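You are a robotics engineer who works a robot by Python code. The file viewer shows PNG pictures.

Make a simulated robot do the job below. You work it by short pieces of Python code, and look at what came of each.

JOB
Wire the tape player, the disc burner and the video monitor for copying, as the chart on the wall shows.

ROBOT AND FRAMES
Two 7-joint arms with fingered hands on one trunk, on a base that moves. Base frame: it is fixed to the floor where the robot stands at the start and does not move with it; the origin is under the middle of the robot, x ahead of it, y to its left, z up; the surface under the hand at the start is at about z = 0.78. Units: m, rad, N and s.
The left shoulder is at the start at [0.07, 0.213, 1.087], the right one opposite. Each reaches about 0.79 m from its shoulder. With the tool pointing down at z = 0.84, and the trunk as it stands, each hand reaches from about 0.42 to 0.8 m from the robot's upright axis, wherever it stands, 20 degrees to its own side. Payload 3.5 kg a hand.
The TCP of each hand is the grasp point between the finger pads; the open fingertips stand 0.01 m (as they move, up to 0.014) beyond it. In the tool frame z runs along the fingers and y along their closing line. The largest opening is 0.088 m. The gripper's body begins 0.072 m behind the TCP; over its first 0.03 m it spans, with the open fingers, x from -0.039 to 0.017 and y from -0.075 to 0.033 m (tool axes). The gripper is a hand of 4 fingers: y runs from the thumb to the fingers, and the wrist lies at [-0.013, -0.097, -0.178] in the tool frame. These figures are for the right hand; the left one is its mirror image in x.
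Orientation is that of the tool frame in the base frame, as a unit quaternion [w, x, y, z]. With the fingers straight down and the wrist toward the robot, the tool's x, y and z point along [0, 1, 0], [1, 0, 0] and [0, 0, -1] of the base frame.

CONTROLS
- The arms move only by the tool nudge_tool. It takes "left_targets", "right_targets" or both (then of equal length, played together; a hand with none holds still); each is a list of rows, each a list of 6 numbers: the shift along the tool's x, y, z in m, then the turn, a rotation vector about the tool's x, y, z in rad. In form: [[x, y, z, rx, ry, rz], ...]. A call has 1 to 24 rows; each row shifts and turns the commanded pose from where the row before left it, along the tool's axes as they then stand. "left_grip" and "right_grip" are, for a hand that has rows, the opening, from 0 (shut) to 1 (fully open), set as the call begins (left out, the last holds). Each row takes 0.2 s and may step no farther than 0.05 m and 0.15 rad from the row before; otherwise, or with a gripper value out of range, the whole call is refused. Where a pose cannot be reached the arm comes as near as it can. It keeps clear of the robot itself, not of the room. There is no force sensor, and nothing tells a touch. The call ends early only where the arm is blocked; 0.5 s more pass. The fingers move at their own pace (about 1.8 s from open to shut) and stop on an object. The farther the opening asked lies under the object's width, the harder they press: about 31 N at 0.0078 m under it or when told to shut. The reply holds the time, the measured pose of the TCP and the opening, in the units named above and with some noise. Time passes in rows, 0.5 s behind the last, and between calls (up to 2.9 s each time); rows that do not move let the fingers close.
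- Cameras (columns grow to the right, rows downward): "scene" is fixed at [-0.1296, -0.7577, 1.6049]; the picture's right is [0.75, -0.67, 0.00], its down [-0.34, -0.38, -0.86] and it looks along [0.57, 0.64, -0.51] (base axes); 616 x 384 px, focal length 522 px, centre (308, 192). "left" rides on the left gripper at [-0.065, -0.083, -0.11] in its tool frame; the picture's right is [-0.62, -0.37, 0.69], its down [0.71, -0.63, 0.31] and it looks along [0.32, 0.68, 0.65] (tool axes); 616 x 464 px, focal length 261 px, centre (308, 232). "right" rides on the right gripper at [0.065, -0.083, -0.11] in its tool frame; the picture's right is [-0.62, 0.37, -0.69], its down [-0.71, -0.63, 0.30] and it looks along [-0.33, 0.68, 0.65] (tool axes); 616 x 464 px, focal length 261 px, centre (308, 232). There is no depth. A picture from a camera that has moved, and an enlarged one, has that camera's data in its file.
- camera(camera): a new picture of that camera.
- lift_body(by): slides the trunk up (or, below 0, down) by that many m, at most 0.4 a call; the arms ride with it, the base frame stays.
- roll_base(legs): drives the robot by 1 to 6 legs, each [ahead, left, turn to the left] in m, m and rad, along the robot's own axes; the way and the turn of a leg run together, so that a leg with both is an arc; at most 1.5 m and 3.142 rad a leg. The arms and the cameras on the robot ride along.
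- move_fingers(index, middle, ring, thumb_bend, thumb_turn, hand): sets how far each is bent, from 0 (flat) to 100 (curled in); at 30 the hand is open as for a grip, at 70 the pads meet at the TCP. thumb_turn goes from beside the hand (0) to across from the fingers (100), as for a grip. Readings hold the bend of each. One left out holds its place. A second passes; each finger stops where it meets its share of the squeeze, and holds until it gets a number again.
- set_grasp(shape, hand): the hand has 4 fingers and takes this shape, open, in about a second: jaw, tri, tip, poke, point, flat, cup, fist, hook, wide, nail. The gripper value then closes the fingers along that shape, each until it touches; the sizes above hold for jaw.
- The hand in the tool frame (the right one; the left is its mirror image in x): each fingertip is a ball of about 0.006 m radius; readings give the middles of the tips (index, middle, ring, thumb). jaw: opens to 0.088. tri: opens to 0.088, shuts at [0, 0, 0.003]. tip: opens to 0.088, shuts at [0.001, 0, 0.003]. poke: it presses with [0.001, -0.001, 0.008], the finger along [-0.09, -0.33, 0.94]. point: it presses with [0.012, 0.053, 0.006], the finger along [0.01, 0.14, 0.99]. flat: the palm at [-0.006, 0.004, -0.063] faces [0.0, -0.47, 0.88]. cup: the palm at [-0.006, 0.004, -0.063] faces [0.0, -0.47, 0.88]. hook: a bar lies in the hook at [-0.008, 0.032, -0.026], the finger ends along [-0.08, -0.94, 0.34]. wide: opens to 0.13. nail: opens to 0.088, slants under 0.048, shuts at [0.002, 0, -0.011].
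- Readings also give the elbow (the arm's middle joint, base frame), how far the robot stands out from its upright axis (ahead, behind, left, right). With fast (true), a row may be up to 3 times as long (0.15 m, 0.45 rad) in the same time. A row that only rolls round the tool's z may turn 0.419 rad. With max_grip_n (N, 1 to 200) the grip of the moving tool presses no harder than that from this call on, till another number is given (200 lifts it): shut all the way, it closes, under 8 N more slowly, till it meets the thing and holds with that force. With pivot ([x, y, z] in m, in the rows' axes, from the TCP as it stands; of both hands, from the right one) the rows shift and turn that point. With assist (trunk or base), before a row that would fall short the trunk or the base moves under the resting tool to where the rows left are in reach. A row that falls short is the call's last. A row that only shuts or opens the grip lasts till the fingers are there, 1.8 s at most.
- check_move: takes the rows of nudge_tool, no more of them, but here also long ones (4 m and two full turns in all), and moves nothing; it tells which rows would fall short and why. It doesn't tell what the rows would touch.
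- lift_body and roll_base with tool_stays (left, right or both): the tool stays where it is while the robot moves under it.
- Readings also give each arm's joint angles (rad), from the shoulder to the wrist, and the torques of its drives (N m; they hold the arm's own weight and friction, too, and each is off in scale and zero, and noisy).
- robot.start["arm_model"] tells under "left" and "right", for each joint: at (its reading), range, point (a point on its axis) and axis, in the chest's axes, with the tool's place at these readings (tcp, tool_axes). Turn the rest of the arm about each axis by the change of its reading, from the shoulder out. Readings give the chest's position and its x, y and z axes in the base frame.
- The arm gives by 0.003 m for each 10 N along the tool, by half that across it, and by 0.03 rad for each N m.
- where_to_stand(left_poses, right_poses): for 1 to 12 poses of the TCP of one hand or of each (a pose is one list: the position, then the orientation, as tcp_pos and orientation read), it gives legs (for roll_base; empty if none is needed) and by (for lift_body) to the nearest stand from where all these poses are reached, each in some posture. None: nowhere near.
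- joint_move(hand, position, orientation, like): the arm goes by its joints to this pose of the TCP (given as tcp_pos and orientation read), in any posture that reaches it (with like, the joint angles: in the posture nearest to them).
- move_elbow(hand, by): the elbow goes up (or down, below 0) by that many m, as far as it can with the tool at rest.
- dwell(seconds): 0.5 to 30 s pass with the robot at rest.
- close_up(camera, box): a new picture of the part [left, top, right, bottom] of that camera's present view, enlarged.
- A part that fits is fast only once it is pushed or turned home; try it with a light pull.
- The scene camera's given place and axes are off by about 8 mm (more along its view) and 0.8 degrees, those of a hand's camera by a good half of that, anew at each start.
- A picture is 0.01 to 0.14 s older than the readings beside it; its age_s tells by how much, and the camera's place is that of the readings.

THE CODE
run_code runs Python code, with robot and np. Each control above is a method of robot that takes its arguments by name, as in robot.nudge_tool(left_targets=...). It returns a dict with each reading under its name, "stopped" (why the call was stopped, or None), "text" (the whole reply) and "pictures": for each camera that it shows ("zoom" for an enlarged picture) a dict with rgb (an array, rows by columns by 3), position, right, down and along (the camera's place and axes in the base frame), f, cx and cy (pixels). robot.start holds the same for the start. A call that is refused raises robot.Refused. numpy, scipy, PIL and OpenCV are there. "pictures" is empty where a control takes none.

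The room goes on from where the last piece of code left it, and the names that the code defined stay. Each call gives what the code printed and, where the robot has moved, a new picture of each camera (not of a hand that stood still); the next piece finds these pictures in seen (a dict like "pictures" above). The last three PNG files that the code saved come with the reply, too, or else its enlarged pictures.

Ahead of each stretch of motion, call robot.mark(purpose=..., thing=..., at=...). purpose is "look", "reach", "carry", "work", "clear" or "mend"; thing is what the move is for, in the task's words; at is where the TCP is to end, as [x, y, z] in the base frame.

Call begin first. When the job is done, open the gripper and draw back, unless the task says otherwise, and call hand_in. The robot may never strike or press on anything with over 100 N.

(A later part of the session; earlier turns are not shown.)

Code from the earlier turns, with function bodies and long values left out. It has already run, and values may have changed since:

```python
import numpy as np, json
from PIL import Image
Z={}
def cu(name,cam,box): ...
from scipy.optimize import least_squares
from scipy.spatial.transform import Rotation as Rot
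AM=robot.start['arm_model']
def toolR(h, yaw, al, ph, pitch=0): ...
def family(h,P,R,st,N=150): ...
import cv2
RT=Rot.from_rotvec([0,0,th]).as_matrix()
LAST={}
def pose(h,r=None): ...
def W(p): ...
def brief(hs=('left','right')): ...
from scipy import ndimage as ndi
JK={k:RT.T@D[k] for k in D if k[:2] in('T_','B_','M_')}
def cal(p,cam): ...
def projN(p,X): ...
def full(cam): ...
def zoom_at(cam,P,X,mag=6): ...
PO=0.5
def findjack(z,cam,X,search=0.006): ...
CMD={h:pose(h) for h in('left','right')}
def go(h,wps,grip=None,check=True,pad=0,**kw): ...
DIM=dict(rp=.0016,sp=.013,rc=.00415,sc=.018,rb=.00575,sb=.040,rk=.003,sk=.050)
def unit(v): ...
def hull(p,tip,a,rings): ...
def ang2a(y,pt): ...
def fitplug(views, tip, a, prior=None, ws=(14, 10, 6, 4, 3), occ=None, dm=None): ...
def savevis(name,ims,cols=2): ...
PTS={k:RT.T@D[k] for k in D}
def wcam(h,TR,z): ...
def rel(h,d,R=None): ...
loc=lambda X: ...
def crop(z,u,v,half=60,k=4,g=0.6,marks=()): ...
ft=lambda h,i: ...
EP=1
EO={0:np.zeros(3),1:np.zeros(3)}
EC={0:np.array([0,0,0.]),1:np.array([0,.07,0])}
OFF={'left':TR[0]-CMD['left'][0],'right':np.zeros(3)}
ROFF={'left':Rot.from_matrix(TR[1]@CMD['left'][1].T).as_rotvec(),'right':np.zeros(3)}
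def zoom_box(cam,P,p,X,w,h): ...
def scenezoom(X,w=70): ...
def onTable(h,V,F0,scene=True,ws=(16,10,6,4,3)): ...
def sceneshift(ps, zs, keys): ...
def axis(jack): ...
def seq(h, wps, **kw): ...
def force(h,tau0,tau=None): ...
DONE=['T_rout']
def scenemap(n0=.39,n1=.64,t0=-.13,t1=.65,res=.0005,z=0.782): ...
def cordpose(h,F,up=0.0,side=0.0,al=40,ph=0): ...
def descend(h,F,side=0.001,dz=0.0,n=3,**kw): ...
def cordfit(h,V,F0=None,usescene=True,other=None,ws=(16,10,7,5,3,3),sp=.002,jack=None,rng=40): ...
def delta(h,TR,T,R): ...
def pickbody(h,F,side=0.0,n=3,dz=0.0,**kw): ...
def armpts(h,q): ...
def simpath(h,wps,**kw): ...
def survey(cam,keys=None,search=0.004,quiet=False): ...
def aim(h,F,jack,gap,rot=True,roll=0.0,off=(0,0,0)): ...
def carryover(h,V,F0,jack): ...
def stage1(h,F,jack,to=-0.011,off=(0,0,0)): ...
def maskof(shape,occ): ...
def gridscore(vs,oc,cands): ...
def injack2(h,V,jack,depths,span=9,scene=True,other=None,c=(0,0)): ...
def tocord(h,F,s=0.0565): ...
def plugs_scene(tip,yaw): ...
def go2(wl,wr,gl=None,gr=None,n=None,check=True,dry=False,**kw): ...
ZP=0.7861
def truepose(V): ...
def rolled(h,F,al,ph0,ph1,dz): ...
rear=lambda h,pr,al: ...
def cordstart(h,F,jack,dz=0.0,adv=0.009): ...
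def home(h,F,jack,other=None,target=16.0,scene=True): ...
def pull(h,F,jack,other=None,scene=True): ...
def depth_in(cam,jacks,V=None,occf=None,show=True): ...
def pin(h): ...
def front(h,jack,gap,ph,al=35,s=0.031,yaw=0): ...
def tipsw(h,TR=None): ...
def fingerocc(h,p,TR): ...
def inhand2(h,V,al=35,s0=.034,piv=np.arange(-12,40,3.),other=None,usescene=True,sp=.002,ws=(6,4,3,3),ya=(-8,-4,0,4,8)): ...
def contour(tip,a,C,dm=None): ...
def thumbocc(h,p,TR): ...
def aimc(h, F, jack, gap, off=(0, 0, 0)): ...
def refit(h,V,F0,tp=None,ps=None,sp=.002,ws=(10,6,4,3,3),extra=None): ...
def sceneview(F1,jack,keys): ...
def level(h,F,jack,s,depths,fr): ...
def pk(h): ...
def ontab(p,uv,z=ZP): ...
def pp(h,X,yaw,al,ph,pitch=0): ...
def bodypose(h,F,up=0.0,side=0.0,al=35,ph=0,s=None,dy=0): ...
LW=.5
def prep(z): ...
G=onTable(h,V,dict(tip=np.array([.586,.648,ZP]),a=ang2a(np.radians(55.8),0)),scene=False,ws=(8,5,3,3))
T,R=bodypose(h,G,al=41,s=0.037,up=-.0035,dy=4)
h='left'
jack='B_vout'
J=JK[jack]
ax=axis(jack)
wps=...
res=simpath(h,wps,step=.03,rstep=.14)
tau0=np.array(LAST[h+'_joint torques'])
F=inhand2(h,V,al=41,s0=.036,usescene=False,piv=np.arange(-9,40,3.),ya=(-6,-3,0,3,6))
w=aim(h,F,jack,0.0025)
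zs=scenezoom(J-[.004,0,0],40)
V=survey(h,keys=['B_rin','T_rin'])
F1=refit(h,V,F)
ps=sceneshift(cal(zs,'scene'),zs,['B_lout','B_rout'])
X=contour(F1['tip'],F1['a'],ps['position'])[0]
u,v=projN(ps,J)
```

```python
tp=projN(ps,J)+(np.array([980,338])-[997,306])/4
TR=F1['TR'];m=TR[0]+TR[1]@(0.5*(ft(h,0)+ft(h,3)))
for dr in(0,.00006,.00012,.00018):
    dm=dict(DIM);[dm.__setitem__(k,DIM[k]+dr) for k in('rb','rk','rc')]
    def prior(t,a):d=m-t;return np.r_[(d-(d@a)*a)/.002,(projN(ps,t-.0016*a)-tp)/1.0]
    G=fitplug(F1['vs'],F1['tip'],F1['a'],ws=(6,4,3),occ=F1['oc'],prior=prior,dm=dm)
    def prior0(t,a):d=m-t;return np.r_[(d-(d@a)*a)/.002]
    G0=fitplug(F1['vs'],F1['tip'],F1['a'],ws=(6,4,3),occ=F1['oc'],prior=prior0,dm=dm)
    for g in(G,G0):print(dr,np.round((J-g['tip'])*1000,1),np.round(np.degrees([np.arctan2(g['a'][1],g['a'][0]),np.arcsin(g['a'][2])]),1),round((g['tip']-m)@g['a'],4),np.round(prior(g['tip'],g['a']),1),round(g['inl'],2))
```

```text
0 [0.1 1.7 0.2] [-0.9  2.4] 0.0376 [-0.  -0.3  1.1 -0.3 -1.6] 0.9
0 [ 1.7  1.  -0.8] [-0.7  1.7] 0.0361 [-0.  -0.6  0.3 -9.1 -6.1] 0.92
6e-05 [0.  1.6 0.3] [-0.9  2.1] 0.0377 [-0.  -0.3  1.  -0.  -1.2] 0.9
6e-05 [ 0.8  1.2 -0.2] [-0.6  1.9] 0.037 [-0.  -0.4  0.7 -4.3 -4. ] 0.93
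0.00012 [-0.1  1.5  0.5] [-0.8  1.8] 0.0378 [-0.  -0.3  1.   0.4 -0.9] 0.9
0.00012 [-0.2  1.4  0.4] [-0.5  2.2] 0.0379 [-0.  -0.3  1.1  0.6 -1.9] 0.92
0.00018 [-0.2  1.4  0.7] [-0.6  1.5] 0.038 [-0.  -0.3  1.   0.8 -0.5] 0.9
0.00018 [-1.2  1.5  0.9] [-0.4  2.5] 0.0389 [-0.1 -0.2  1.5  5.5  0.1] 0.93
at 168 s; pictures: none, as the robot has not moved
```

```python
for k in('rb','rk','rc'):DIM[k]+=.00011
tau0=np.array(LAST[h+'_joint torques'])
lat=np.array([0,.0021,.0005])
seq(h,[rel(h,lat*k+ax*d) for k,d in((1,0),(1,.001),(1,.003),(1,.006),(1,.009))],max_grip_n=9);print('force',force(h,tau0)[0],LAST['left_finger_gap'])
zs=scenezoom(J-[.004,0,0],40)
V=survey(h,keys=['B_rin','T_rin'])
F2=refit(h,V,F1,extra=lambda t,a:((J-t)-((J-t)@a)*a)/.001);print('depth',(F2['tip']-J)@ax)
ps=sceneshift(cal(zs,'scene'),zs,['B_lout','B_rout']);X=contour(F2['tip'],F2['a'],ps['position'])[0];u,v=projN(ps,J)
savevis('fit',[F2['vis'][0],crop(zs,u-20,v,77,4,marks=[(*q,.15) for q in projN(ps,X)[::3]]+[(*projN(ps,J),1)])])
```

```text
5 rows; off mm [-2.6  0.2  1.6] mrad [-4.5 -4.4  3.1] stopped None tau [15.88, -3.23, 1.07, -6.3, -0.39, 0.76, -0.05] tips [-0.0037  0.0092 -0.0099] [-0.0029 -0.0112 -0.012 ]
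force [2.6866 0.7658 0.8243] 0.0078
left rings {'B_rin': ([-0.2, 0.1], 1.0), 'T_rin': ([0.0, 0.2], 1.0)}
tip [0.6296 0.5409 0.8932] yaw,pitch [-2.2  1.5] s 0.0374 res [-0.  -0.4  1.  -0.  -0.2  0.7] inl 0.88
depth 0.004388263126465478
scene shift px [0.4 0.3] 2
at 175 s; pictures: scene, left, fit.png
```

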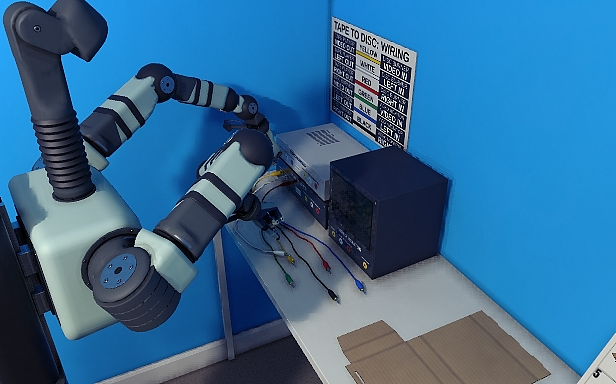

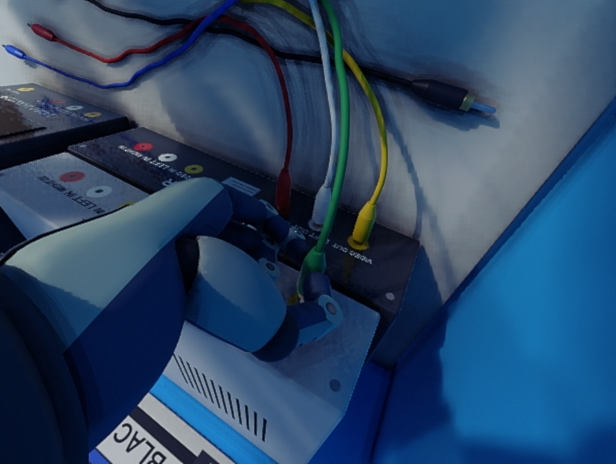

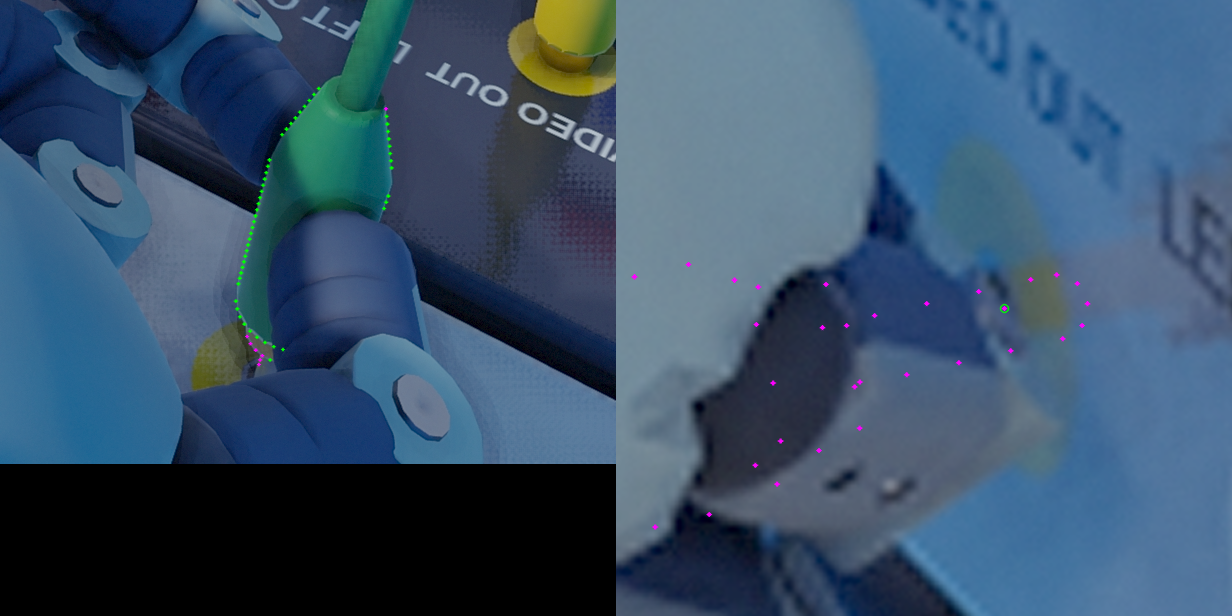

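```python
lat=np.array([0,-.0006,-.0003])
seq(h,[rel(h,lat*k+ax*d) for k,d in((.5,.001),(1,.004),(1,.008),(1,.012),(1,.0155),(1,.0185))],max_grip_n=20);f=force(h,tau0)[0];print('force',f,LAST['left_finger_gap'])
V=survey(h,keys=['B_rin','T_rin'])
F3=injack2(h,V,jack,[7,9,10,11,12,13,14],span=4.5,scene=False);F3['f']=f@ax
cu('a',h,[250,215,390,320]);Z['c']=scenezoom(JK['B_vout']-[.008,0,0],60)
savevis('g',[(255*(Z[k]['rgb']/255.)**.55).astype('u1') for k in'ac'],3)
```

```text
6 rows; off mm [-3.5  1.7  0.6] mrad [-2.3 -1.8  2.6] stopped None tau [17.06, -4.15, 2.09, -6.82, -0.88, 1.18, -0.14] tips [-0.0038  0.0082 -0.0105] [-0.0029 -0.0112 -0.012 ]
force [ 5.1306 -0.2883  1.6399] 0.0071
left rings {'T_rin': ([1.1, 1.2], 1.0)}
depth mm 15.5 yaw,pitch [-3.2 13.6] hand [0.6206 0.5466 0.8879] pinch s 29.1 pinch off axis [-0.9  0.7  4. ] true-cmd [-1.1  1.9  1.1] inl 0.54 41
at 183 s; pictures: scene, left, fit.png, g.png
```

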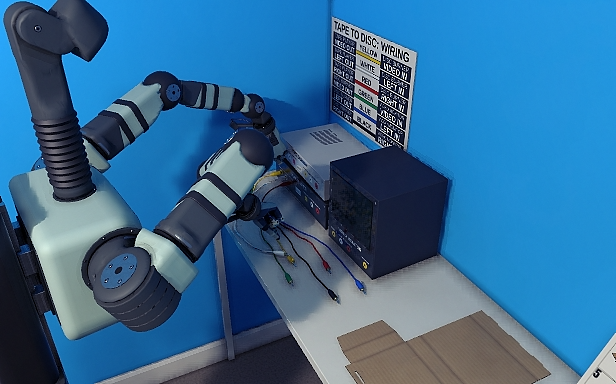

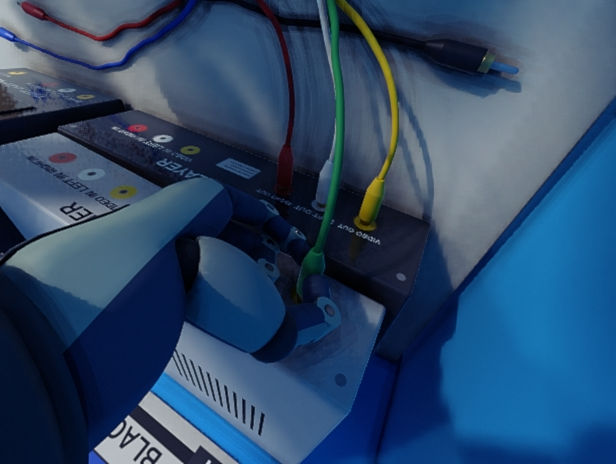

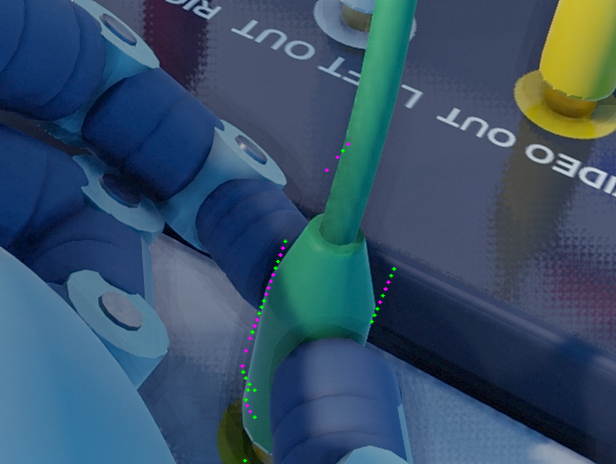

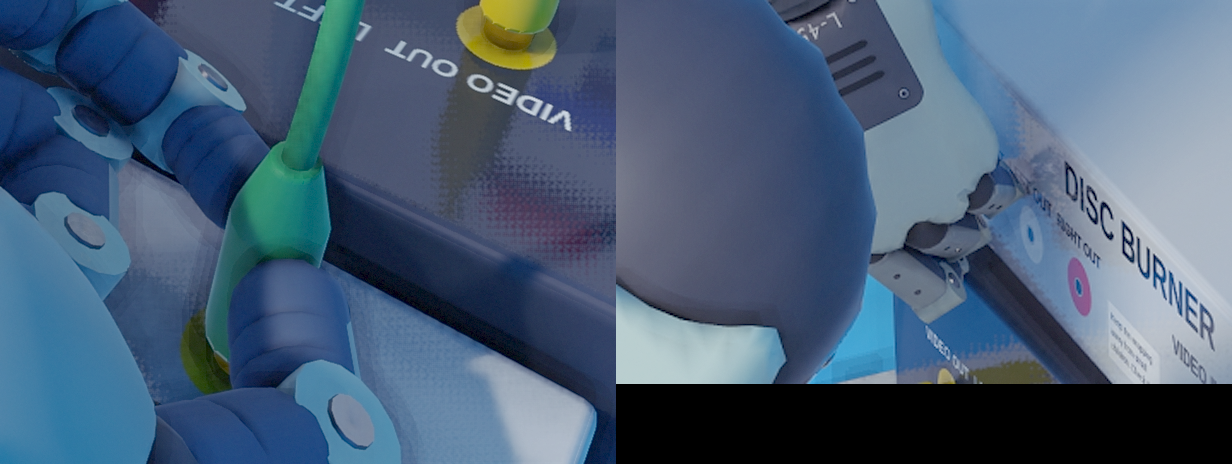

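```python
zs=cu('s','scene',[240,90,470,233]);z2=full('right')
Image.fromarray(np.vstack([np.array(Image.fromarray(zs['rgb']).resize((1232,768),Image.BICUBIC))])).save('g.png')
Image.fromarray((255*(z2['rgb']/255.)**.6).astype('u1')).resize((1232,928),Image.BICUBIC).save('r.png')
print({k:np.round(v,4).tolist() for k,v in JK.items()});print({k:np.round(v,3).tolist() for k,v in PTS.items()})
```

```text
{'B_vin': [0.6259, 0.386, 0.8938], 'B_lin': [0.626, 0.35, 0.8938], 'B_rin': [0.6262, 0.3142, 0.8938], 'T_vin': [0.6258, 0.3759, 0.8199], 'T_lin': [0.6259, 0.34, 0.8199], 'T_rin': [0.6261, 0.3041, 0.8199], 'T_rout': [0.6255, 0.4789, 0.8199], 'T_lout': [0.6253, 0.5148, 0.8199], 'T_vout': [0.6252, 0.5508, 0.8199], 'B_vout': [0.6252, 0.5409, 0.8938], 'M_vin': [0.6224, 0.2027, 0.8081], 'M_lin': [0.6239, 0.1669, 0.8081], 'M_rin': [0.6253, 0.131, 0.8081], 'M_vout': [0.6283, 0.056, 0.8081], 'B_lout': [0.6254, 0.505, 0.8938], 'B_rout': [0.6255, 0.4691, 0.8938]}
{'B_vin': [0.626, 0.386, 0.894], 'B_lin': [0.626, 0.35, 0.894], 'B_rin': [0.626, 0.314, 0.894], 'T_vin': [0.626, 0.376, 0.82], 'T_lin': [0.626, 0.34, 0.82], 'T_rin': [0.626, 0.304, 0.82], 'T_rout': [0.625, 0.479, 0.82], 'T_lout': [0.625, 0.515, 0.82], 'T_vout': [0.625, 0.551, 0.82], 'B_vout': [0.625, 0.541, 0.894], 'M_vin': [0.622, 0.203, 0.808], 'M_lin': [0.624, 0.167, 0.808], 'M_rin': [0.625, 0.131, 0.808], 'M_vout': [0.628, 0.056, 0.808], 'blueL': [0.589, 0.601, 0.787], 'redL': [0.556, 0.599, 0.787], 'blackL': [0.518, 0.595, 0.787], 'yelL': [0.491, 0.558, 0.787], 'greenL': [0.478, 0.623, 0.787], 'redR': [0.559, 0.092, 0.787], 'blueR': [0.592, -0.005, 0.787], 'blackR': [0.52, -0.011, 0.787], 'yelR': [0.487, 0.051, 0.787], 'greenR': [0.449, 0.017, 0.787], 'whiteR': [0.425, -0.108, 0.787], 'whiteL': [0.423, 0.398, 0.787], 'chartBL':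 [0.842, 0.637, 0.953], 'card': [0.469, -0.095, 0.782], 'monBR': [0.631, 0.024, 0.786], 'bscrew': [0.626, 0.275, 0.925], 'tscrew': [0.627, 0.265, 0.857], 'tscrewL': [0.625, 0.587, 0.857], 'foot': [0.422, 0.61, 0.014], 'B_lout': [0.625, 0.505, 0.894], 'B_rout': [0.626, 0.469, 0.894]}
at 185 s; pictures: g.png, r.png
```

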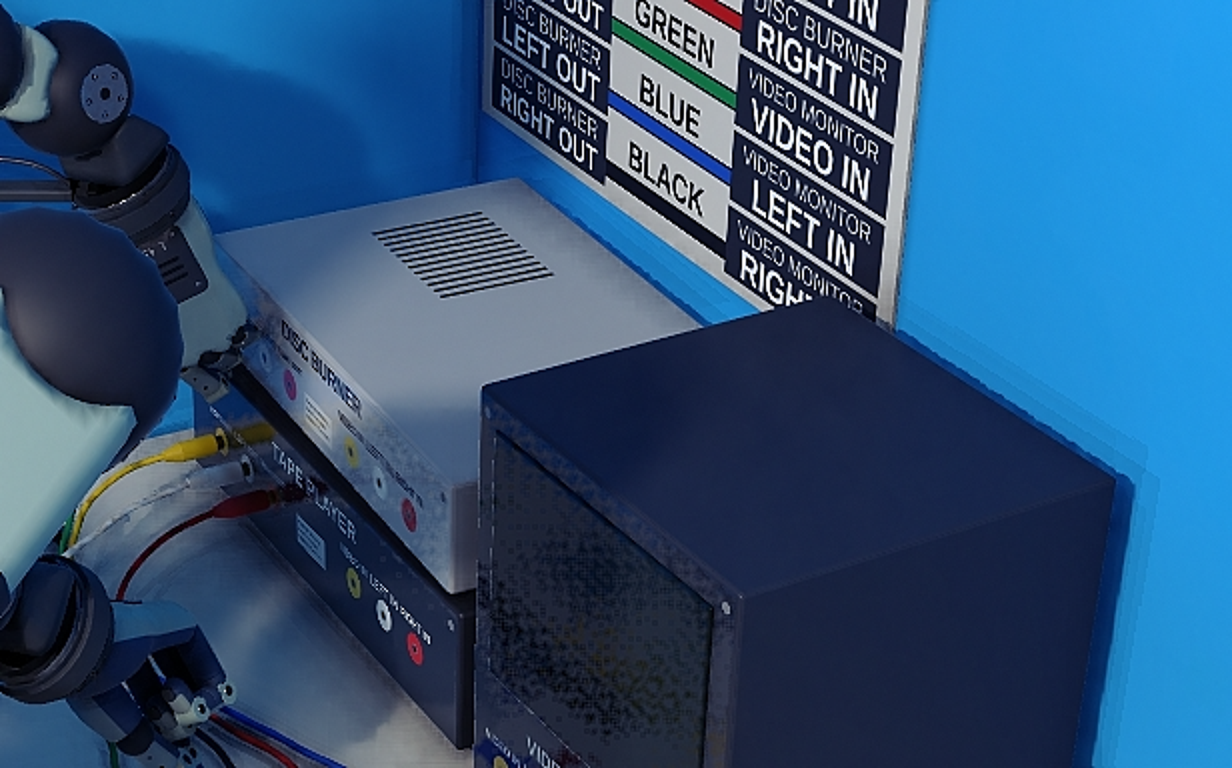

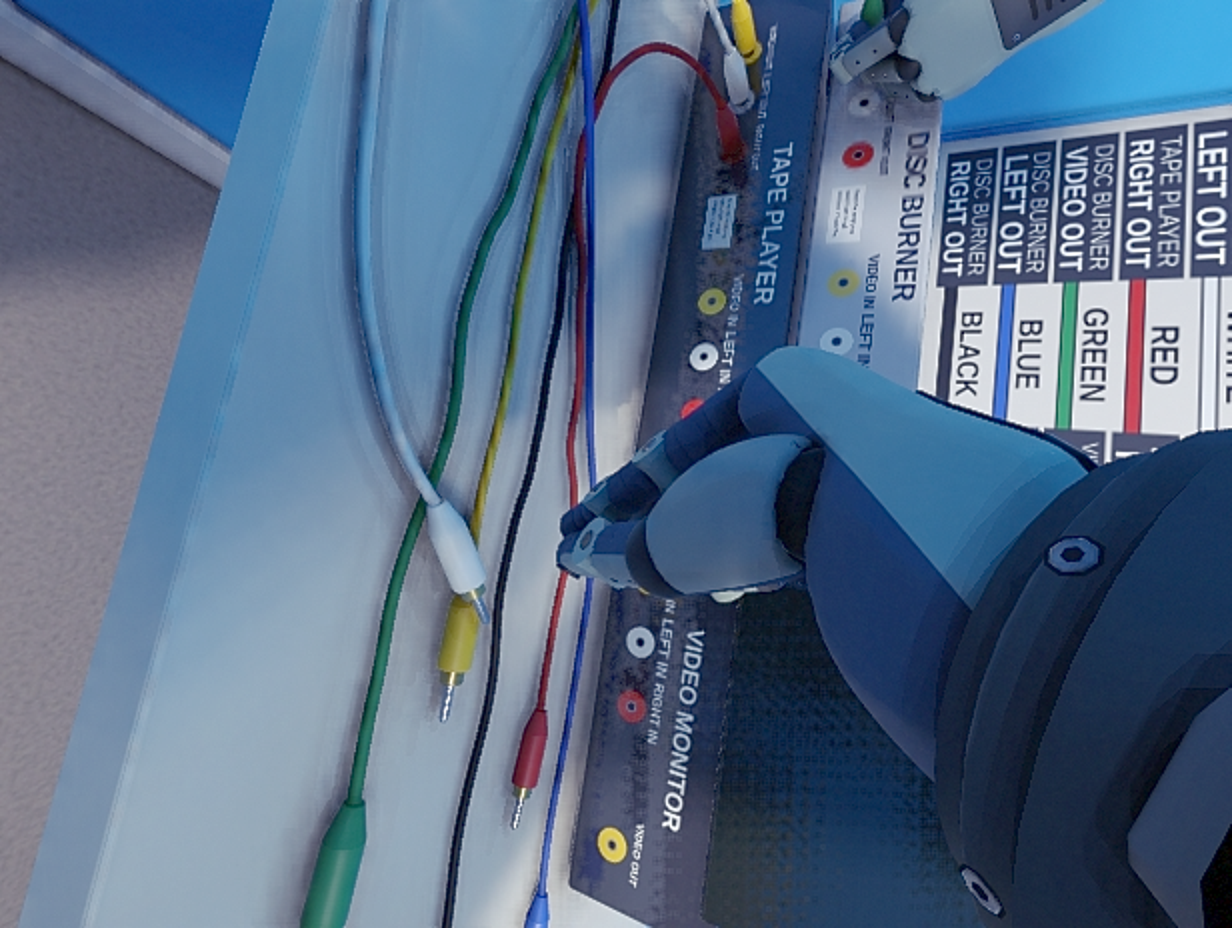

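```python
J0={k:v.copy() for k,v in JK.items()};DEV={'B':np.zeros(3),'M':np.zeros(3),'T':np.zeros(3)};C0={'B':np.array([.626,.43,0]),'M':np.array([.625,.14,0]),'T':np.array([.626,.43,0])}
def devpt(d,X,x):return C0[d]+Rot.from_rotvec([0,0,x[2]]).as_matrix()@(X-C0[d])+[x[0],x[1],0]
def setdev(d,x):
    DEV[d]=np.array(x)
    for k in JK:
        if k[0]==d:JK[k]=devpt(d,J0[k],x)
def locdev(d,cams,x0=None,search=.005,skip=(),Vs=None,sig=(.004,.002,.03)):
    x=np.array(DEV[d] if x0 is None else x0);xp=x.copy();obs=[]
    for cam in cams:
        P=Z['S0'] if cam=='scene' else full(cam);p=cal(P,cam);H,Wd=P['rgb'].shape[:2]
        if cam!='scene':
            V=(Vs or {}).get(cam) or survey(cam,keys=[k for k in JK if k[0]!=d and k not in DONE],quiet=True);V=dict(V,ob={k:v for k,v in V['ob'].items() if k[0]!=d});TR=truepose(V)
        for k in JK:
            if k[0]!=d or k in DONE or k in skip:continue
            X=devpt(d,J0[k],x);e=X-p['position']
            if e@p['along']<.05 or abs(unit(e)[0])<.3:continue
            u,v=projN(p,X);rp=p['f']*.011/(e@p['along'])
            if not(rp<u<Wd-rp and rp<v<H-rp):continue
            z=scenezoom(X,50) if cam=='scene' else zoom_at(cam,P,X,min(6,H/(rp*3.5)));j=findjack(z,cam,X,search)
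            if j['good']>.72 and abs(j['R']-.00853)<.0004:obs.append((cam,k,cal(z,cam) if cam=='scene' else wcam(cam,TR,z),j['uv']))
    def f(x):
        r=[(x-xp)/sig]
        for cam,k,p,uv in obs:
            X=devpt(d,J0[k],x);r.append((projN(p,X)-uv)/p['f']*((X-p['position'])@p['along'])/.0002)
        return np.concatenate(r)
    s=least_squares(f,x,x_scale=[.001,.001,.01],loss='soft_l1');setdev(d,s.x)
    print(d,'shift mm',np.round(s.x[:2]*1000,1),'deg',round(np.degrees(s.x[2]),2),[(c[0],k,np.round(r*.2,1).tolist()) for (c,k,_,_),r in zip(obs,s.fun[3:].reshape(-1,2))])
    return s.x
x=locdev('B',['scene','right','left'],x0=[.006,0,-.025],search=.006,skip=['B_vout'])
print({k:np.round(v,4).tolist() for k,v in JK.items() if k[0]=='B'})
ps=cal(Z['s'],'scene')
for nm,uv in(('front left',(213,236)),('back left',(518,179)),('back edge',(700,328)),('front right',(452,486))):print(nm,[np.round(ontab(ps,np.array(uv)/2,z),4) for z in(.93,.935)])
print('wall corner',[np.round(ontab(ps,np.array((479,v))/2,z),3) for v,z in((100,.99),(100,.97),(170,.935))])
```

```text
B shift mm [ 4.4 -0.2] deg -2.87 [('r', 'B_vin', [0.1, -0.0]), ('r', 'B_lin', [-0.0, 0.1]), ('r', 'B_lout', [0.4, 0.1]), ('r', 'B_rout', [0.3, -0.1])]
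{'B_vin': [0.6281, 0.3858, 0.8938], 'B_lin': [0.6265, 0.3499, 0.8938], 'B_rin': [0.6248, 0.3141, 0.8938], 'B_vout': [0.6352, 0.5405, 0.8938], 'B_lout': [0.6336, 0.5047, 0.8938], 'B_rout': [0.6319, 0.4688, 0.8938]}
front left [array([0.6426, 0.5931, 0.93  ]), array([0.6385, 0.5832, 0.935 ])]
back left [array([0.8384, 0.5836, 0.93  ]), array([0.8329, 0.5737, 0.935 ])]
back edge [array([0.8307, 0.3657, 0.93  ]), array([0.8252, 0.3574, 0.935 ])]
front right [array([0.6319, 0.2754, 0.93  ]), array([0.6279, 0.2678, 0.935 ])]
wall corner [array([0.806, 0.575, 0.99 ]), array([0.829, 0.618, 0.97 ]), array([0.818, 0.596, 0.935])]
at 200 s; pictures: 1351_zoom.png, 1352_zoom.png, 1353_zoom.png
```

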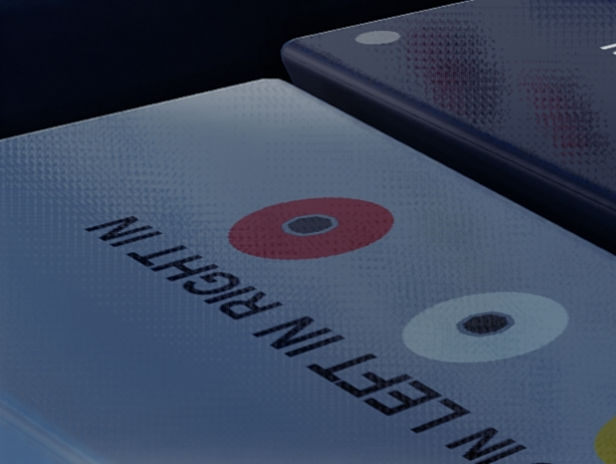

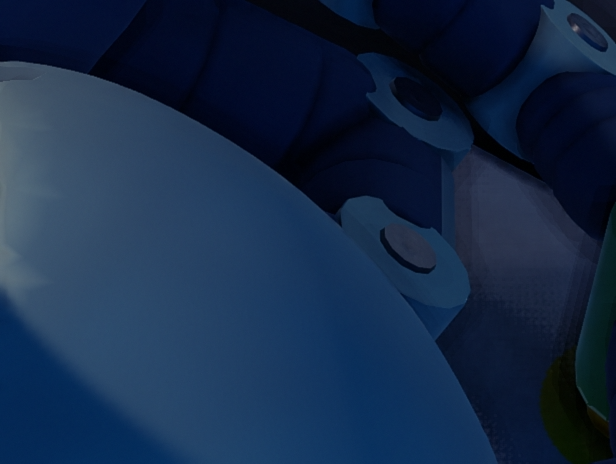

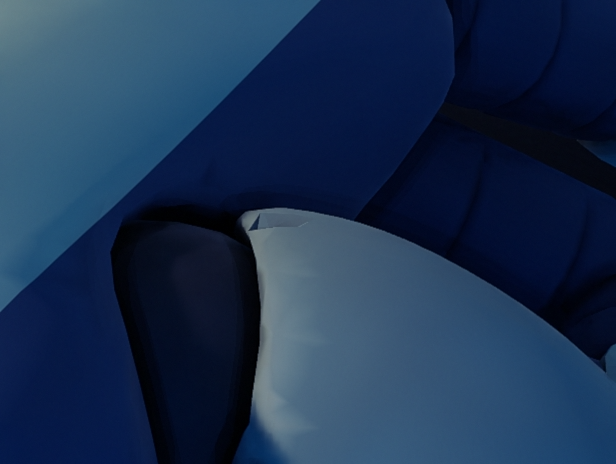

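```python
J=JK[jack];ax=axis(jack);print(J,ax)
V=survey(h,keys=['T_rin','T_lin','T_vin'])
F3=injack2(h,V,jack,[6,7,8,9,10,11,12,13,14],span=4.5,scene=False)
cu('b','right',[400,0,503,78]);Z['c']=scenezoom(np.array([.83,.5,.935]),70)
savevis('g',[(255*(Z[k]['rgb']/255.)**.55).astype('u1') for k in'bc'],3)
```

```text
[0.6352 0.5405 0.8938] [ 0.9989 -0.0459  0.    ]
left rings {'T_rin': ([-1.2, -0.8], 1.0), 'T_lin': ([-1.0, -0.8], 0.99), 'T_vin': ([-0.7, -0.8], 1.0)}
depth mm 13.8 yaw,pitch [-2.   1.1] hand [0.6213 0.5459 0.8886] pinch s 36.7 pinch off axis [-0.1 -0.6  2.2] true-cmd [-0.4  1.2  1.8] inl 1.0 47
at 206 s; pictures: fit.png, g.png
```

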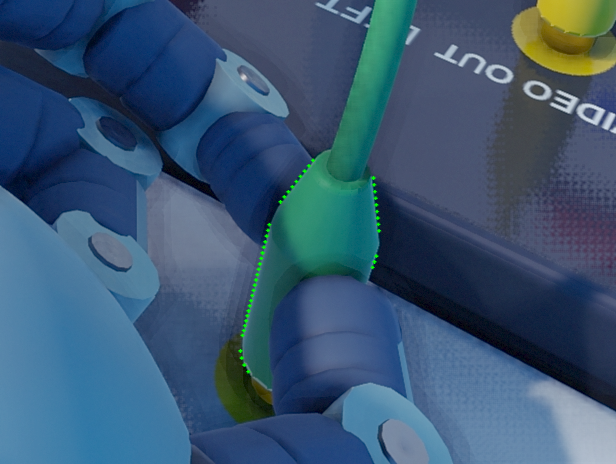

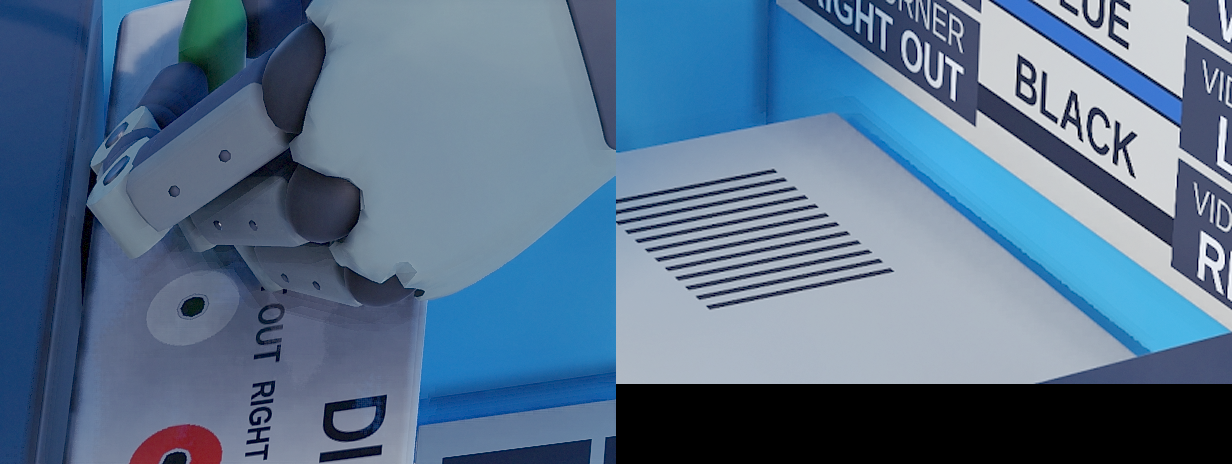

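```python
def ringov(h,V,F,jack,w=78):
    TR=truepose(V);P=full(h);J=JK[jack];ax=axis(jack);z=zoom_box(h,P,wcam(h,TR,P),J-.004*ax,103,78);p=wcam(h,TR,z);e1=np.cross([0,0,1],ax)
    t=np.linspace(0,6.28,48)[:,None];ring=J+.00853*(np.cos(t)*e1+np.sin(t)*np.array([0,0,1]));u,v=projN(p,J-.004*ax)
    return crop(z,u,v,116,2,g=.45,marks=[(*q,.1) for q in projN(p,ring)]+[(*q,.1) for q in projN(p,contour(F['tip'],F['a'],p['position'])[0])[::2]]),crop(z,u,v,116,2,g=.45)
a,b=ringov(h,V,F3,jack);savevis('g',[a,b])
print(F2['TR'][0],F3['TR'][0],F2['tl'],F3['tl'])
```

```text
[0.601  0.5457 0.8881] [0.6213 0.5459 0.8886] [0.0277 0.001  0.01  ] [0.0269 0.0007 0.0096]
at 209 s; pictures: g.png
```

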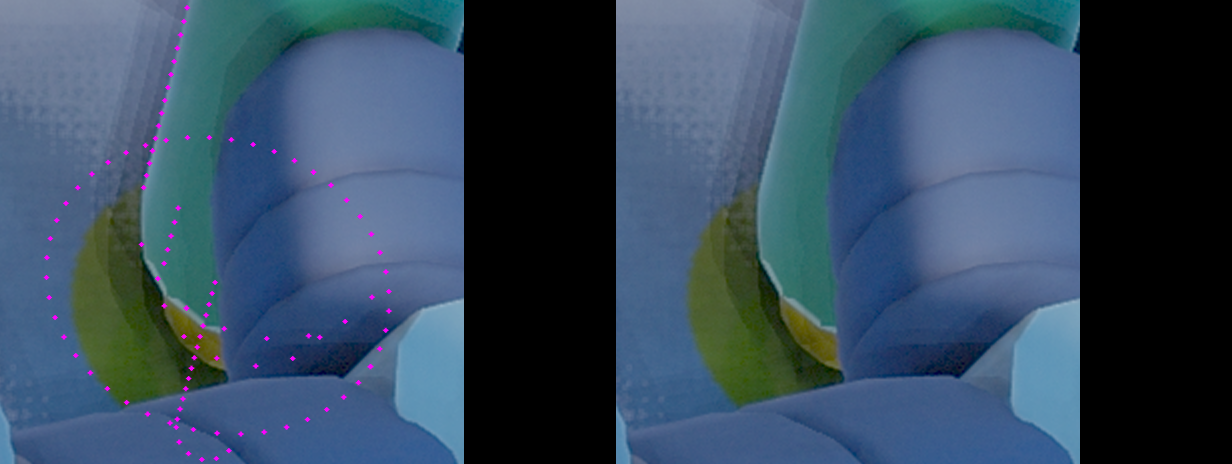

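```python
def ringarc(h,V,jack,occ=(),w=14,free_z=False):
    TR=truepose(V);P=full(h);J=JK[jack].copy();ax=axis(jack);z=zoom_box(h,P,wcam(h,TR,P),J-.004*ax,103,78);p=wcam(h,TR,z);return p,z
p,z=ringarc(h,V,jack);u,v=projN(p,J-.004*ax)
I=z['rgb'].astype('f4');y=((I[...,1]+I[...,0])/2-I[...,2])/(I.sum(2)/3+5);m=(y>0.15)&(I[...,0]>0.6*I[...,1])
pts=[]
for vv in range(int(v-116+200/2),int(v-116+400/2),3):
    xs=np.where(m[vv,int(u-116):int(u-116+75)])[0]
    if len(xs):pts.append((xs[0]+int(u-116),vv+.5))
pts=np.array(pts);print(len(pts))
e1=np.cross([0,0,1],ax);t=np.linspace(0,6.283,720)[:,None];circ=.00853*(np.cos(t)*e1+np.sin(t)*np.array([0,0,1]))
def f(x):
    q=projN(p,J+[x[0],x[1],x[2]]+circ);return np.r_[np.min(np.linalg.norm(q[None]-pts[:,None],axis=2),axis=1),x[2]/.0002]
s=least_squares(f,[.002,0,0],x_scale=.001,diff_step=None,loss='soft_l1');print(s.x*1000,np.round(s.fun,1))
Jr=J+s.x
def prior(t,a):d=Jr-t;return (d-(d@a)*a)/.0004
P=full(h);TR=truepose(V);zl=zoom_box(h,P,wcam(h,TR,P),J-.022*ax,116,87);pl=wcam(h,TR,zl)
G=fitplug([(pl,zl)],F3['tip'],F3['a'],ws=(5,3,3),occ=[thumbocc(h,pl,TR)],prior=prior);print((G['tip']-Jr)@ax,np.round(np.degrees([np.arctan2(G['a'][1],G['a'][0]),np.arcsin(G['a'][2])]),1),prior(G['tip'],G['a']),G['inl'])
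savevis('g',[crop(z,u,v,116,2,g=.45,marks=[(*q,.1) for q in projN(p,Jr+circ[::15])]),G['vis'][0]])
```

```text
23
[ 0.6324  1.7233 -0.0143] [ 1.8  2.   0.4  0.   0.8  0.9  1.2  0.1  0.4  0.6  0.6  0.2  0.3  0.3  0.6  0.5  0.4  0.4  0.3  1.7  0.8  3.4 10.2 -0.1]
0.013184566730801962 [-1.6  1.4] [ 0.0282  0.2613 -0.8447] 0.9649122807017544
at 212 s; pictures: g.png
```

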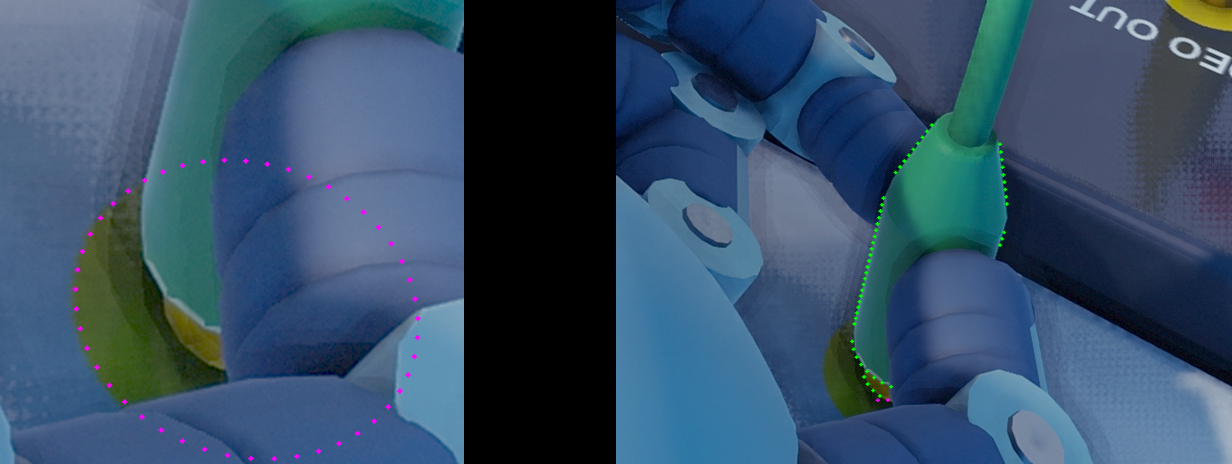

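```python
def ringdepth(h,V,F,jack,col='yellow'):
    J=JK[jack];ax=axis(jack);TR=truepose(V);P=full(h);z=zoom_box(h,P,wcam(h,TR,P),J-.016*ax,116,87);p=wcam(h,TR,z);G_=prep(z)
    e1=np.cross([0,0,1],ax);t=np.linspace(0,6.283,90,endpoint=False)[:,None];U=np.cos(t)*e1+np.sin(t)*np.array([0,0,1]);oc=thumbocc(h,p,TR)
    tip,a=TR[0]+TR[1]@F['tl'],TR[1]@F['al']
    F1=fitplug([(p,z)],tip,a,ws=(8,5,3),occ=[oc],prior=lambda t_,a_:np.r_[((J-t_)-((J-t_)@a_)*a_)/.002,(a_-ax)/.04])
    hb=hull(p,F1['tip'],F1['a'],[(DIM['sp'],DIM['rc']),(DIM['sc'],DIM['rb']),(DIM['sb'],DIM['rb'])]);best=[]
    Gb=cv2.GaussianBlur(G_,(0,0),1.2)
    def samp(uv):return np.stack([ndi.map_coordinates(Gb[...,c],[uv[:,1]-PO,uv[:,0]-PO],order=1,mode='nearest') for c in range(3)],-1)
    M=maskof(G_.shape,oc+[hb]+fingerocc(h,p,TR));M=ndi.binary_dilation(M,iterations=4)
    c0=F1['tip']-((F1['tip']-J)@ax)*F1['a']
    for d in np.arange(-.005,.0051,.0002):
        for dt in np.arange(-.001,.00101,.0002):
            c=c0+d*F1['a']+dt*e1;ui,uo=projN(p,c+.0083*U),projN(p,c+.00875*U);ok=~M[np.clip(ui[:,1].astype(int),0,463),np.clip(ui[:,0].astype(int),0,615)]
            best.append(((np.minimum(np.linalg.norm(samp(ui)-samp(uo),axis=1),25)*ok).sum()/(ok.sum()+4),d,dt,c))
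    sc,d,dt,c=max(best,key=lambda b:b[0]);dep=(F1['tip']-c)@ax
    print('depth by ring mm',round(dep*1000,1),'score',round(sc,1),'ring-JK',np.round((c-J)*1000,1),'dir',np.round(np.degrees([np.arctan2(F1['a'][1],F1['a'][0]),np.arcsin(F1['a'][2])]),1),'inl',round(F1['inl'],2))
    I=F1['vis'][0]
    for q in projN(p,c+.00853*U[::2]):cv2.circle(I,(int(q[0]),int(q[1])),1,(255,0,0),-1)
    savevis('fit',[I]);F1['TR']=TR;F1['tl']=TR[1].T@(F1['tip']-TR[0]);F1['al']=TR[1].T@F1['a'];F1['depth']=dep;F1['ring']=c;return F1
F4=ringdepth(h,V,F3,jack)
seq(h,[rel(h,-ax*.0072*k) for k in(.35,.7,1)]);print('force',force(h,tau0)[0])
V=survey(h,keys=['T_rin','T_lin']);F5=ringdepth(h,V,F4,jack)
```

```text
depth by ring mm 13.3 score 21.6 ring-JK [-0.2  0.9 -0.6] dir [-3.4 -0.7] inl 0.95
3 rows; off mm [-0.3  0.7  1.1] mrad [-4.5 -4.4  3.1] stopped None tau [17.17, -1.51, 0.26, -5.54, -0.18, 0.17, 0.02] tips [-0.0042  0.0077 -0.01  ] [-0.0001 -0.0114 -0.0113]
force [-2.4283  0.1084  3.7015]
left rings {'T_rin': ([-0.4, 0.2], 0.99), 'T_lin': ([-0.2, 0.3], 1.0)}
depth by ring mm 6.7 score 19.8 ring-JK [ 2.4  0.6 -2.3] dir [-3.8  1.9] inl 0.8
at 220 s; pictures: scene, left, fit.png
```

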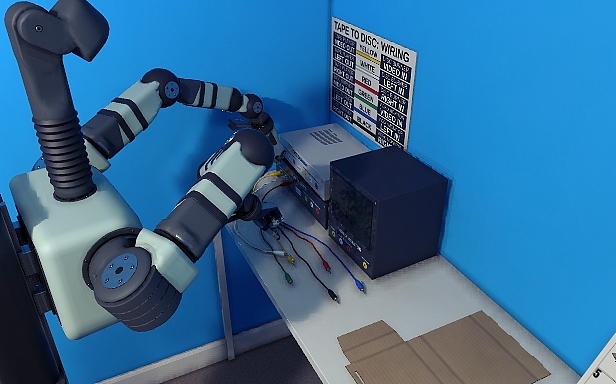

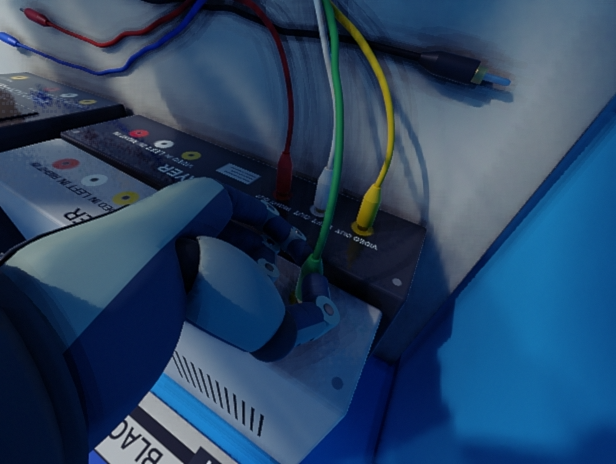

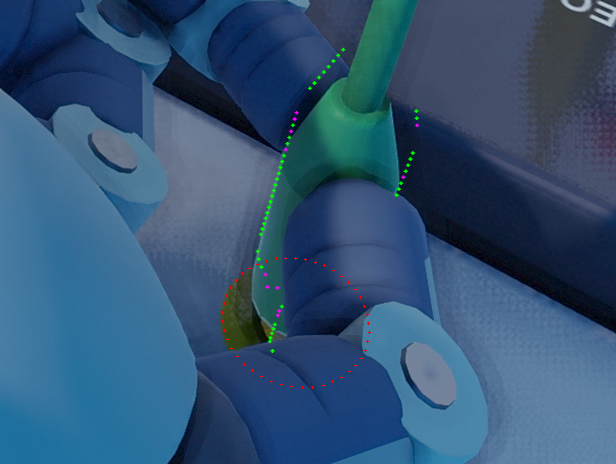

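```python
def asF(TR,tip,a):return dict(tip=tip,a=a,TR=TR,tl=TR[1].T@(tip-TR[0]),al=TR[1].T@a)
TR=truepose(V);F5=ringdepth(h,V,asF(TR,F4['tip'],F4['a']),jack);print(TR[0],F5['tip']-F4['tip'])
```

```text
depth by ring mm 12.4 score 19.1 ring-JK [ 3.2  0.4 -1.7] dir [-2.2  2.5] inl 0.93
[0.6153 0.5461 0.888 ] [ 0.0025 -0.0005 -0.0004]
at 222 s; pictures: fit.png
```

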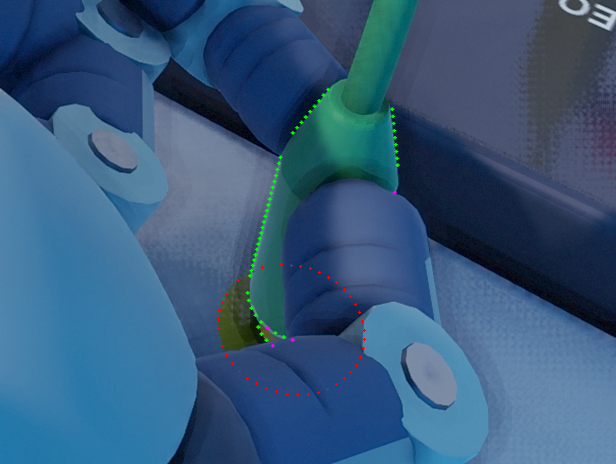

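```python
DONE.append('B_vout')
brief()
print(LAST['chest position'],LAST['chest axes'],OFF,ROFF,EP,EO if 'EO' in globals() else None,EC if 'EC' in globals() else None)
```

```text
t 217.4 stopped None base [-0.0044  0.0723] 9.33 out [0.7, 0.265, 0.435, 0.277] chest z 1.0869
left [0.6142 0.5458 0.8879] gap 0.0047 q [2.066, 0.311, -0.026, 1.012, -0.147, -0.614, -2.299] elb [0.2727 0.4252 1.1964] 
   tips [[-0.0042, 0.0077, -0.01], [0.0065, -0.0031, -0.0497], [0.0213, -0.0025, -0.0559], [-0.0001, -0.0114, -0.0113]] [74.0, 100.0, 100.0, 50.0, 100.0]
right [0.4689 0.2249 0.8379] gap 0.0 q [2.019, -0.276, 1.014, 1.679, 1.068, 0.424, -0.48] elb [0.3363 0.0161 1.1938] 
   tips [[0.0022, 0.002, 0.0027], [-0.0069, -0.0033, -0.0428], [-0.0204, -0.0046, -0.0499], [-0.0031, -0.0043, 0.0032]] [70.0, 96.0, 98.0, 70.0, 100.0]
[0.018, 0.0684, 1.0869] [[0.9956, -0.0936, -0.0042], [0.0936, 0.9956, -0.0015], [0.0043, 0.0011, 1.0]] {'left': array([0.0003, 0.    , 0.0013]), 'right': array([-0.001 ,  0.    ,  0.0005])} {'left': array([ 0.001, -0.004,  0.001]), 'right': array([ 0.   , -0.002,  0.003])} 1 {0: array([0.0013, 0.0005, 0.0003]), 1: array([0., 0., 0.])} {0: array([0., 0., 0.]), 1: array([0.  , 0.07, 0.  ])}
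at 222 s; pictures: none, as the robot has not moved
```

```python
NP=lambda h:np.array([-.0015 if h=='left' else .0015,0,-.0115])
def best(h,X,yaw,al,ph,st,N=60):
    R=toolR(h,yaw,al,ph);Q,Wp=family(h,np.array(X)-R@NP(h),R,st,N)
    if not len(Q):return None
    lo,hi=np.array(AM[h]['range']).T;m=np.minimum(Q-lo,hi-Q).min(1)
    if h=='left':
        ok=(Wp[:,3,1]<.58)&(Wp[:,4,1]<.585)&(Wp[:,3,2]>1.0)
    else:ok=(Wp[:,3,2]>1.0)
    if not ok.any():return None
    i=np.where(ok)[0][m[ok].argmax()];return m[i],Q[i],Wp[i]
c=RT.T@np.array(LAST['chest position']);print(c)
sts={'now':(c[0],c[1],1.087,9.3),'+.08':(c[0]-.013,c[1]+.08,1.087,9.3),'+.15':(c[0]-.025,c[1]+.148,1.087,9.3),'turn25':(c[0],c[1]+.03,1.087,25),'+.08t20':(c[0],c[1]+.08,1.087,20),'+.12t15':(c[0],c[1]+.12,1.087,15)}
for nm,st in sts.items():
    print(nm)
    for lab,h,X,yaw,phs in(('B_vin','right',[.612,.386,.894],0,(-15,0,15,30)),('B_rin','right',[.612,.314,.894],0,(0,15,30)),('M_rin','right',[.60,.131,.808],2,(0,15)),('white','right',[.484,.215,.786],-62,(0,)),('red','right',[.559,.126,.786],-96,(0,)),('blueR','right',[.595,.028,.786],-96,(0,)),('blackL','left',[.5216,.559,.786],90,(0,)),('blueL','left',[.442,.519,.786],107,(0,)),('B_lout','left',[.612,.505,.894],0,(20,35))):
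        print('  ',lab,[(ph,None if b is None else round(float(b[0]),2)) for ph in phs for b in[best(h,X,yaw,38,ph,st)]])
```

```text
[-0.0003  0.0707  1.0869]
now
   B_vin [(-15, 0.12), (0, None), (15, None), (30, None)]
   B_rin [(0, 0.29), (15, 0.02), (30, None)]
   M_rin [(0, 0.8), (15, 0.75)]
   white [(0, None)]
   red [(0, None)]
   blueR [(0, 0.06)]
   blackL [(0, 0.96)]
   blueL [(0, 0.61)]
   B_lout [(20, 0.84), (35, 0.72)]
+.08
   B_vin [(-15, 0.47), (0, 0.29), (15, 0.02), (30, None)]
   B_rin [(0, 0.5), (15, 0.37), (30, 0.06)]
   M_rin [(0, 0.88), (15, 0.84)]
   white [(0, 0.09)]
   red [(0, 0.06)]
   blueR [(0, 0.25)]
   blackL [(0, 0.73)]
   blueL [(0, 0.35)]
   B_lout [(20, 0.73), (35, 0.53)]
+.15
   B_vin [(-15, 0.68), (0, 0.54), (15, 0.27), (30, 0.02)]
   B_rin [(0, 0.77), (15, 0.59), (30, 0.37)]
   M_rin [(0, 0.93), (15, 0.79)]
   white [(0, 0.2)]
   red [(0, 0.15)]
   blueR [(0, 0.27)]
   blackL [(0, 0.57)]
   blueL [(0, 0.3)]
   B_lout [(20, 0.69), (35, 0.58)]
turn25
   B_vin [(-15, 0.78), (0, 0.63), (15, 0.39), (30, 0.03)]
   B_rin [(0, 0.83), (15, 0.62), (30, 0.4)]
   M_rin [(0, 0.66), (15, 0.68)]
   white [(0, 0.08)]
   red [(0, 0.18)]
   blueR [(0, 0.37)]
   blackL [(0, 0.77)]
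   blueL [(0, 0.42)]
   B_lout [(20, None), (35, 0.4)]
+.08t20
   B_vin [(-15, 0.8), (0, 0.66), (15, 0.45), (30, 0.08)]
   B_rin [(0, 0.87), (15, 0.53), (30, 0.38)]
   M_rin [(0, 0.7), (15, 0.7)]
   white [(0, 0.08)]
   red [(0, 0.18)]
   blueR [(0, 0.37)]
   blackL [(0, 0.65)]
   blueL [(0, 0.34)]
   B_lout [(20, 0.58), (35, 0.48)]
+.12t15
   B_vin [(-15, 0.76), (0, 0.65), (15, 0.46), (30, 0.15)]
   B_rin [(0, 0.79), (15, 0.67), (30, 0.43)]
   M_rin [(0, 0.74), (15, 0.73)]
   white [(0, 0.1)]
   red [(0, 0.2)]
   blueR [(0, 0.38)]
   blackL [(0, 0.6)]
   blueL [(0, 0.24)]
   B_lout [(20, 0.65), (35, 0.49)]
at 222 s; pictures: none, as the robot has not moved
```

```python
import itertools,time
items=[('white','right',[.484,.215,.786],-62,35,0),('yel','right',[.489,.186,.786],-90,35,0),('red','right',[.559,.126,.786],-96,35,0),('B_vin','right',[.612,.386,.894],0,35,12),('M_rin','right',[.60,.131,.808],2,35,5),('blackL','left',[.5216,.559,.786],90,38,0),('blueL','left',[.442,.519,.786],107,38,0),('B_lout','left',[.612,.505,.894],0,38,32)]
out=[];t0=time.time()
for n_,t_,hd,z_ in itertools.product((-.07,-.02,.03),(.17,.22,.26),(4,12,20),(1.087,1.16)):
    ms=[]
    for lab,hh,X,yaw,al,ph in items:
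        b=best(hh,X,yaw,al,ph,(n_,t_,z_,hd),N=40);ms.append(-1 if b is None else round(float(b[0]),2))
        if ms[-1]<.1:break
    out.append((min(ms),(n_,t_,hd,z_),ms))
out.sort(key=lambda o:-o[0])
for o in out[:14]:print(o)
print(time.time()-t0)
```

```text
(0.21, (-0.07, 0.26, 12, 1.16), [0.41, 0.24, 0.34, 0.43, 0.88, 0.58, 0.21, 0.35])
(0.2, (-0.07, 0.26, 12, 1.087), [0.41, 0.21, 0.37, 0.45, 0.76, 0.48, 0.2, 0.39])
(0.19, (-0.07, 0.22, 12, 1.16), [0.42, 0.19, 0.26, 0.19, 0.85, 0.78, 0.3, 0.43])
(0.18, (-0.07, 0.22, 12, 1.087), [0.28, 0.18, 0.29, 0.2, 0.9, 0.57, 0.26, 0.45])
(0.18, (-0.02, 0.26, 12, 1.087), [0.23, 0.2, 0.3, 0.57, 0.85, 0.43, 0.18, 0.51])
(0.15, (-0.02, 0.26, 4, 1.087), [0.26, 0.15, 0.27, 0.21, 0.69, 0.45, 0.23, 0.62])
(0.14, (-0.02, 0.26, 12, 1.16), [0.23, 0.16, 0.21, 0.6, 0.93, 0.5, 0.14, 0.54])
(0.13, (-0.02, 0.17, 20, 1.16), [0.2, 0.13, 0.27, 0.51, 0.93, 0.82, 0.32, 0.39])
(0.12, (-0.02, 0.22, 12, 1.087), [0.23, 0.12, 0.25, 0.43, 0.89, 0.25, 0.26, 0.53])
(0.12, (-0.02, 0.26, 4, 1.16), [0.31, 0.12, 0.25, 0.33, 0.77, 0.47, 0.19, 0.59])
(0.11, (-0.02, 0.22, 20, 1.087), [0.28, 0.11, 0.32, 0.56, 0.77, 0.44, 0.15, 0.28])
(0.11, (0.03, 0.26, 12, 1.087), [0.17, 0.11, 0.14, 0.65, 0.66, 0.25, 0.12, 0.4])
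(0.11, (0.03, 0.26, 12, 1.16), [0.29, 0.12, 0.27, 0.67, 0.83, 0.42, 0.11, 0.58])
(0.1, (0.03, 0.26, 20, 1.087), [0.21, 0.22, 0.38, 0.75, 0.56, 0.36, 0.1, 0.18])
22.34594964981079
at 222 s; pictures: none, as the robot has not moved
```

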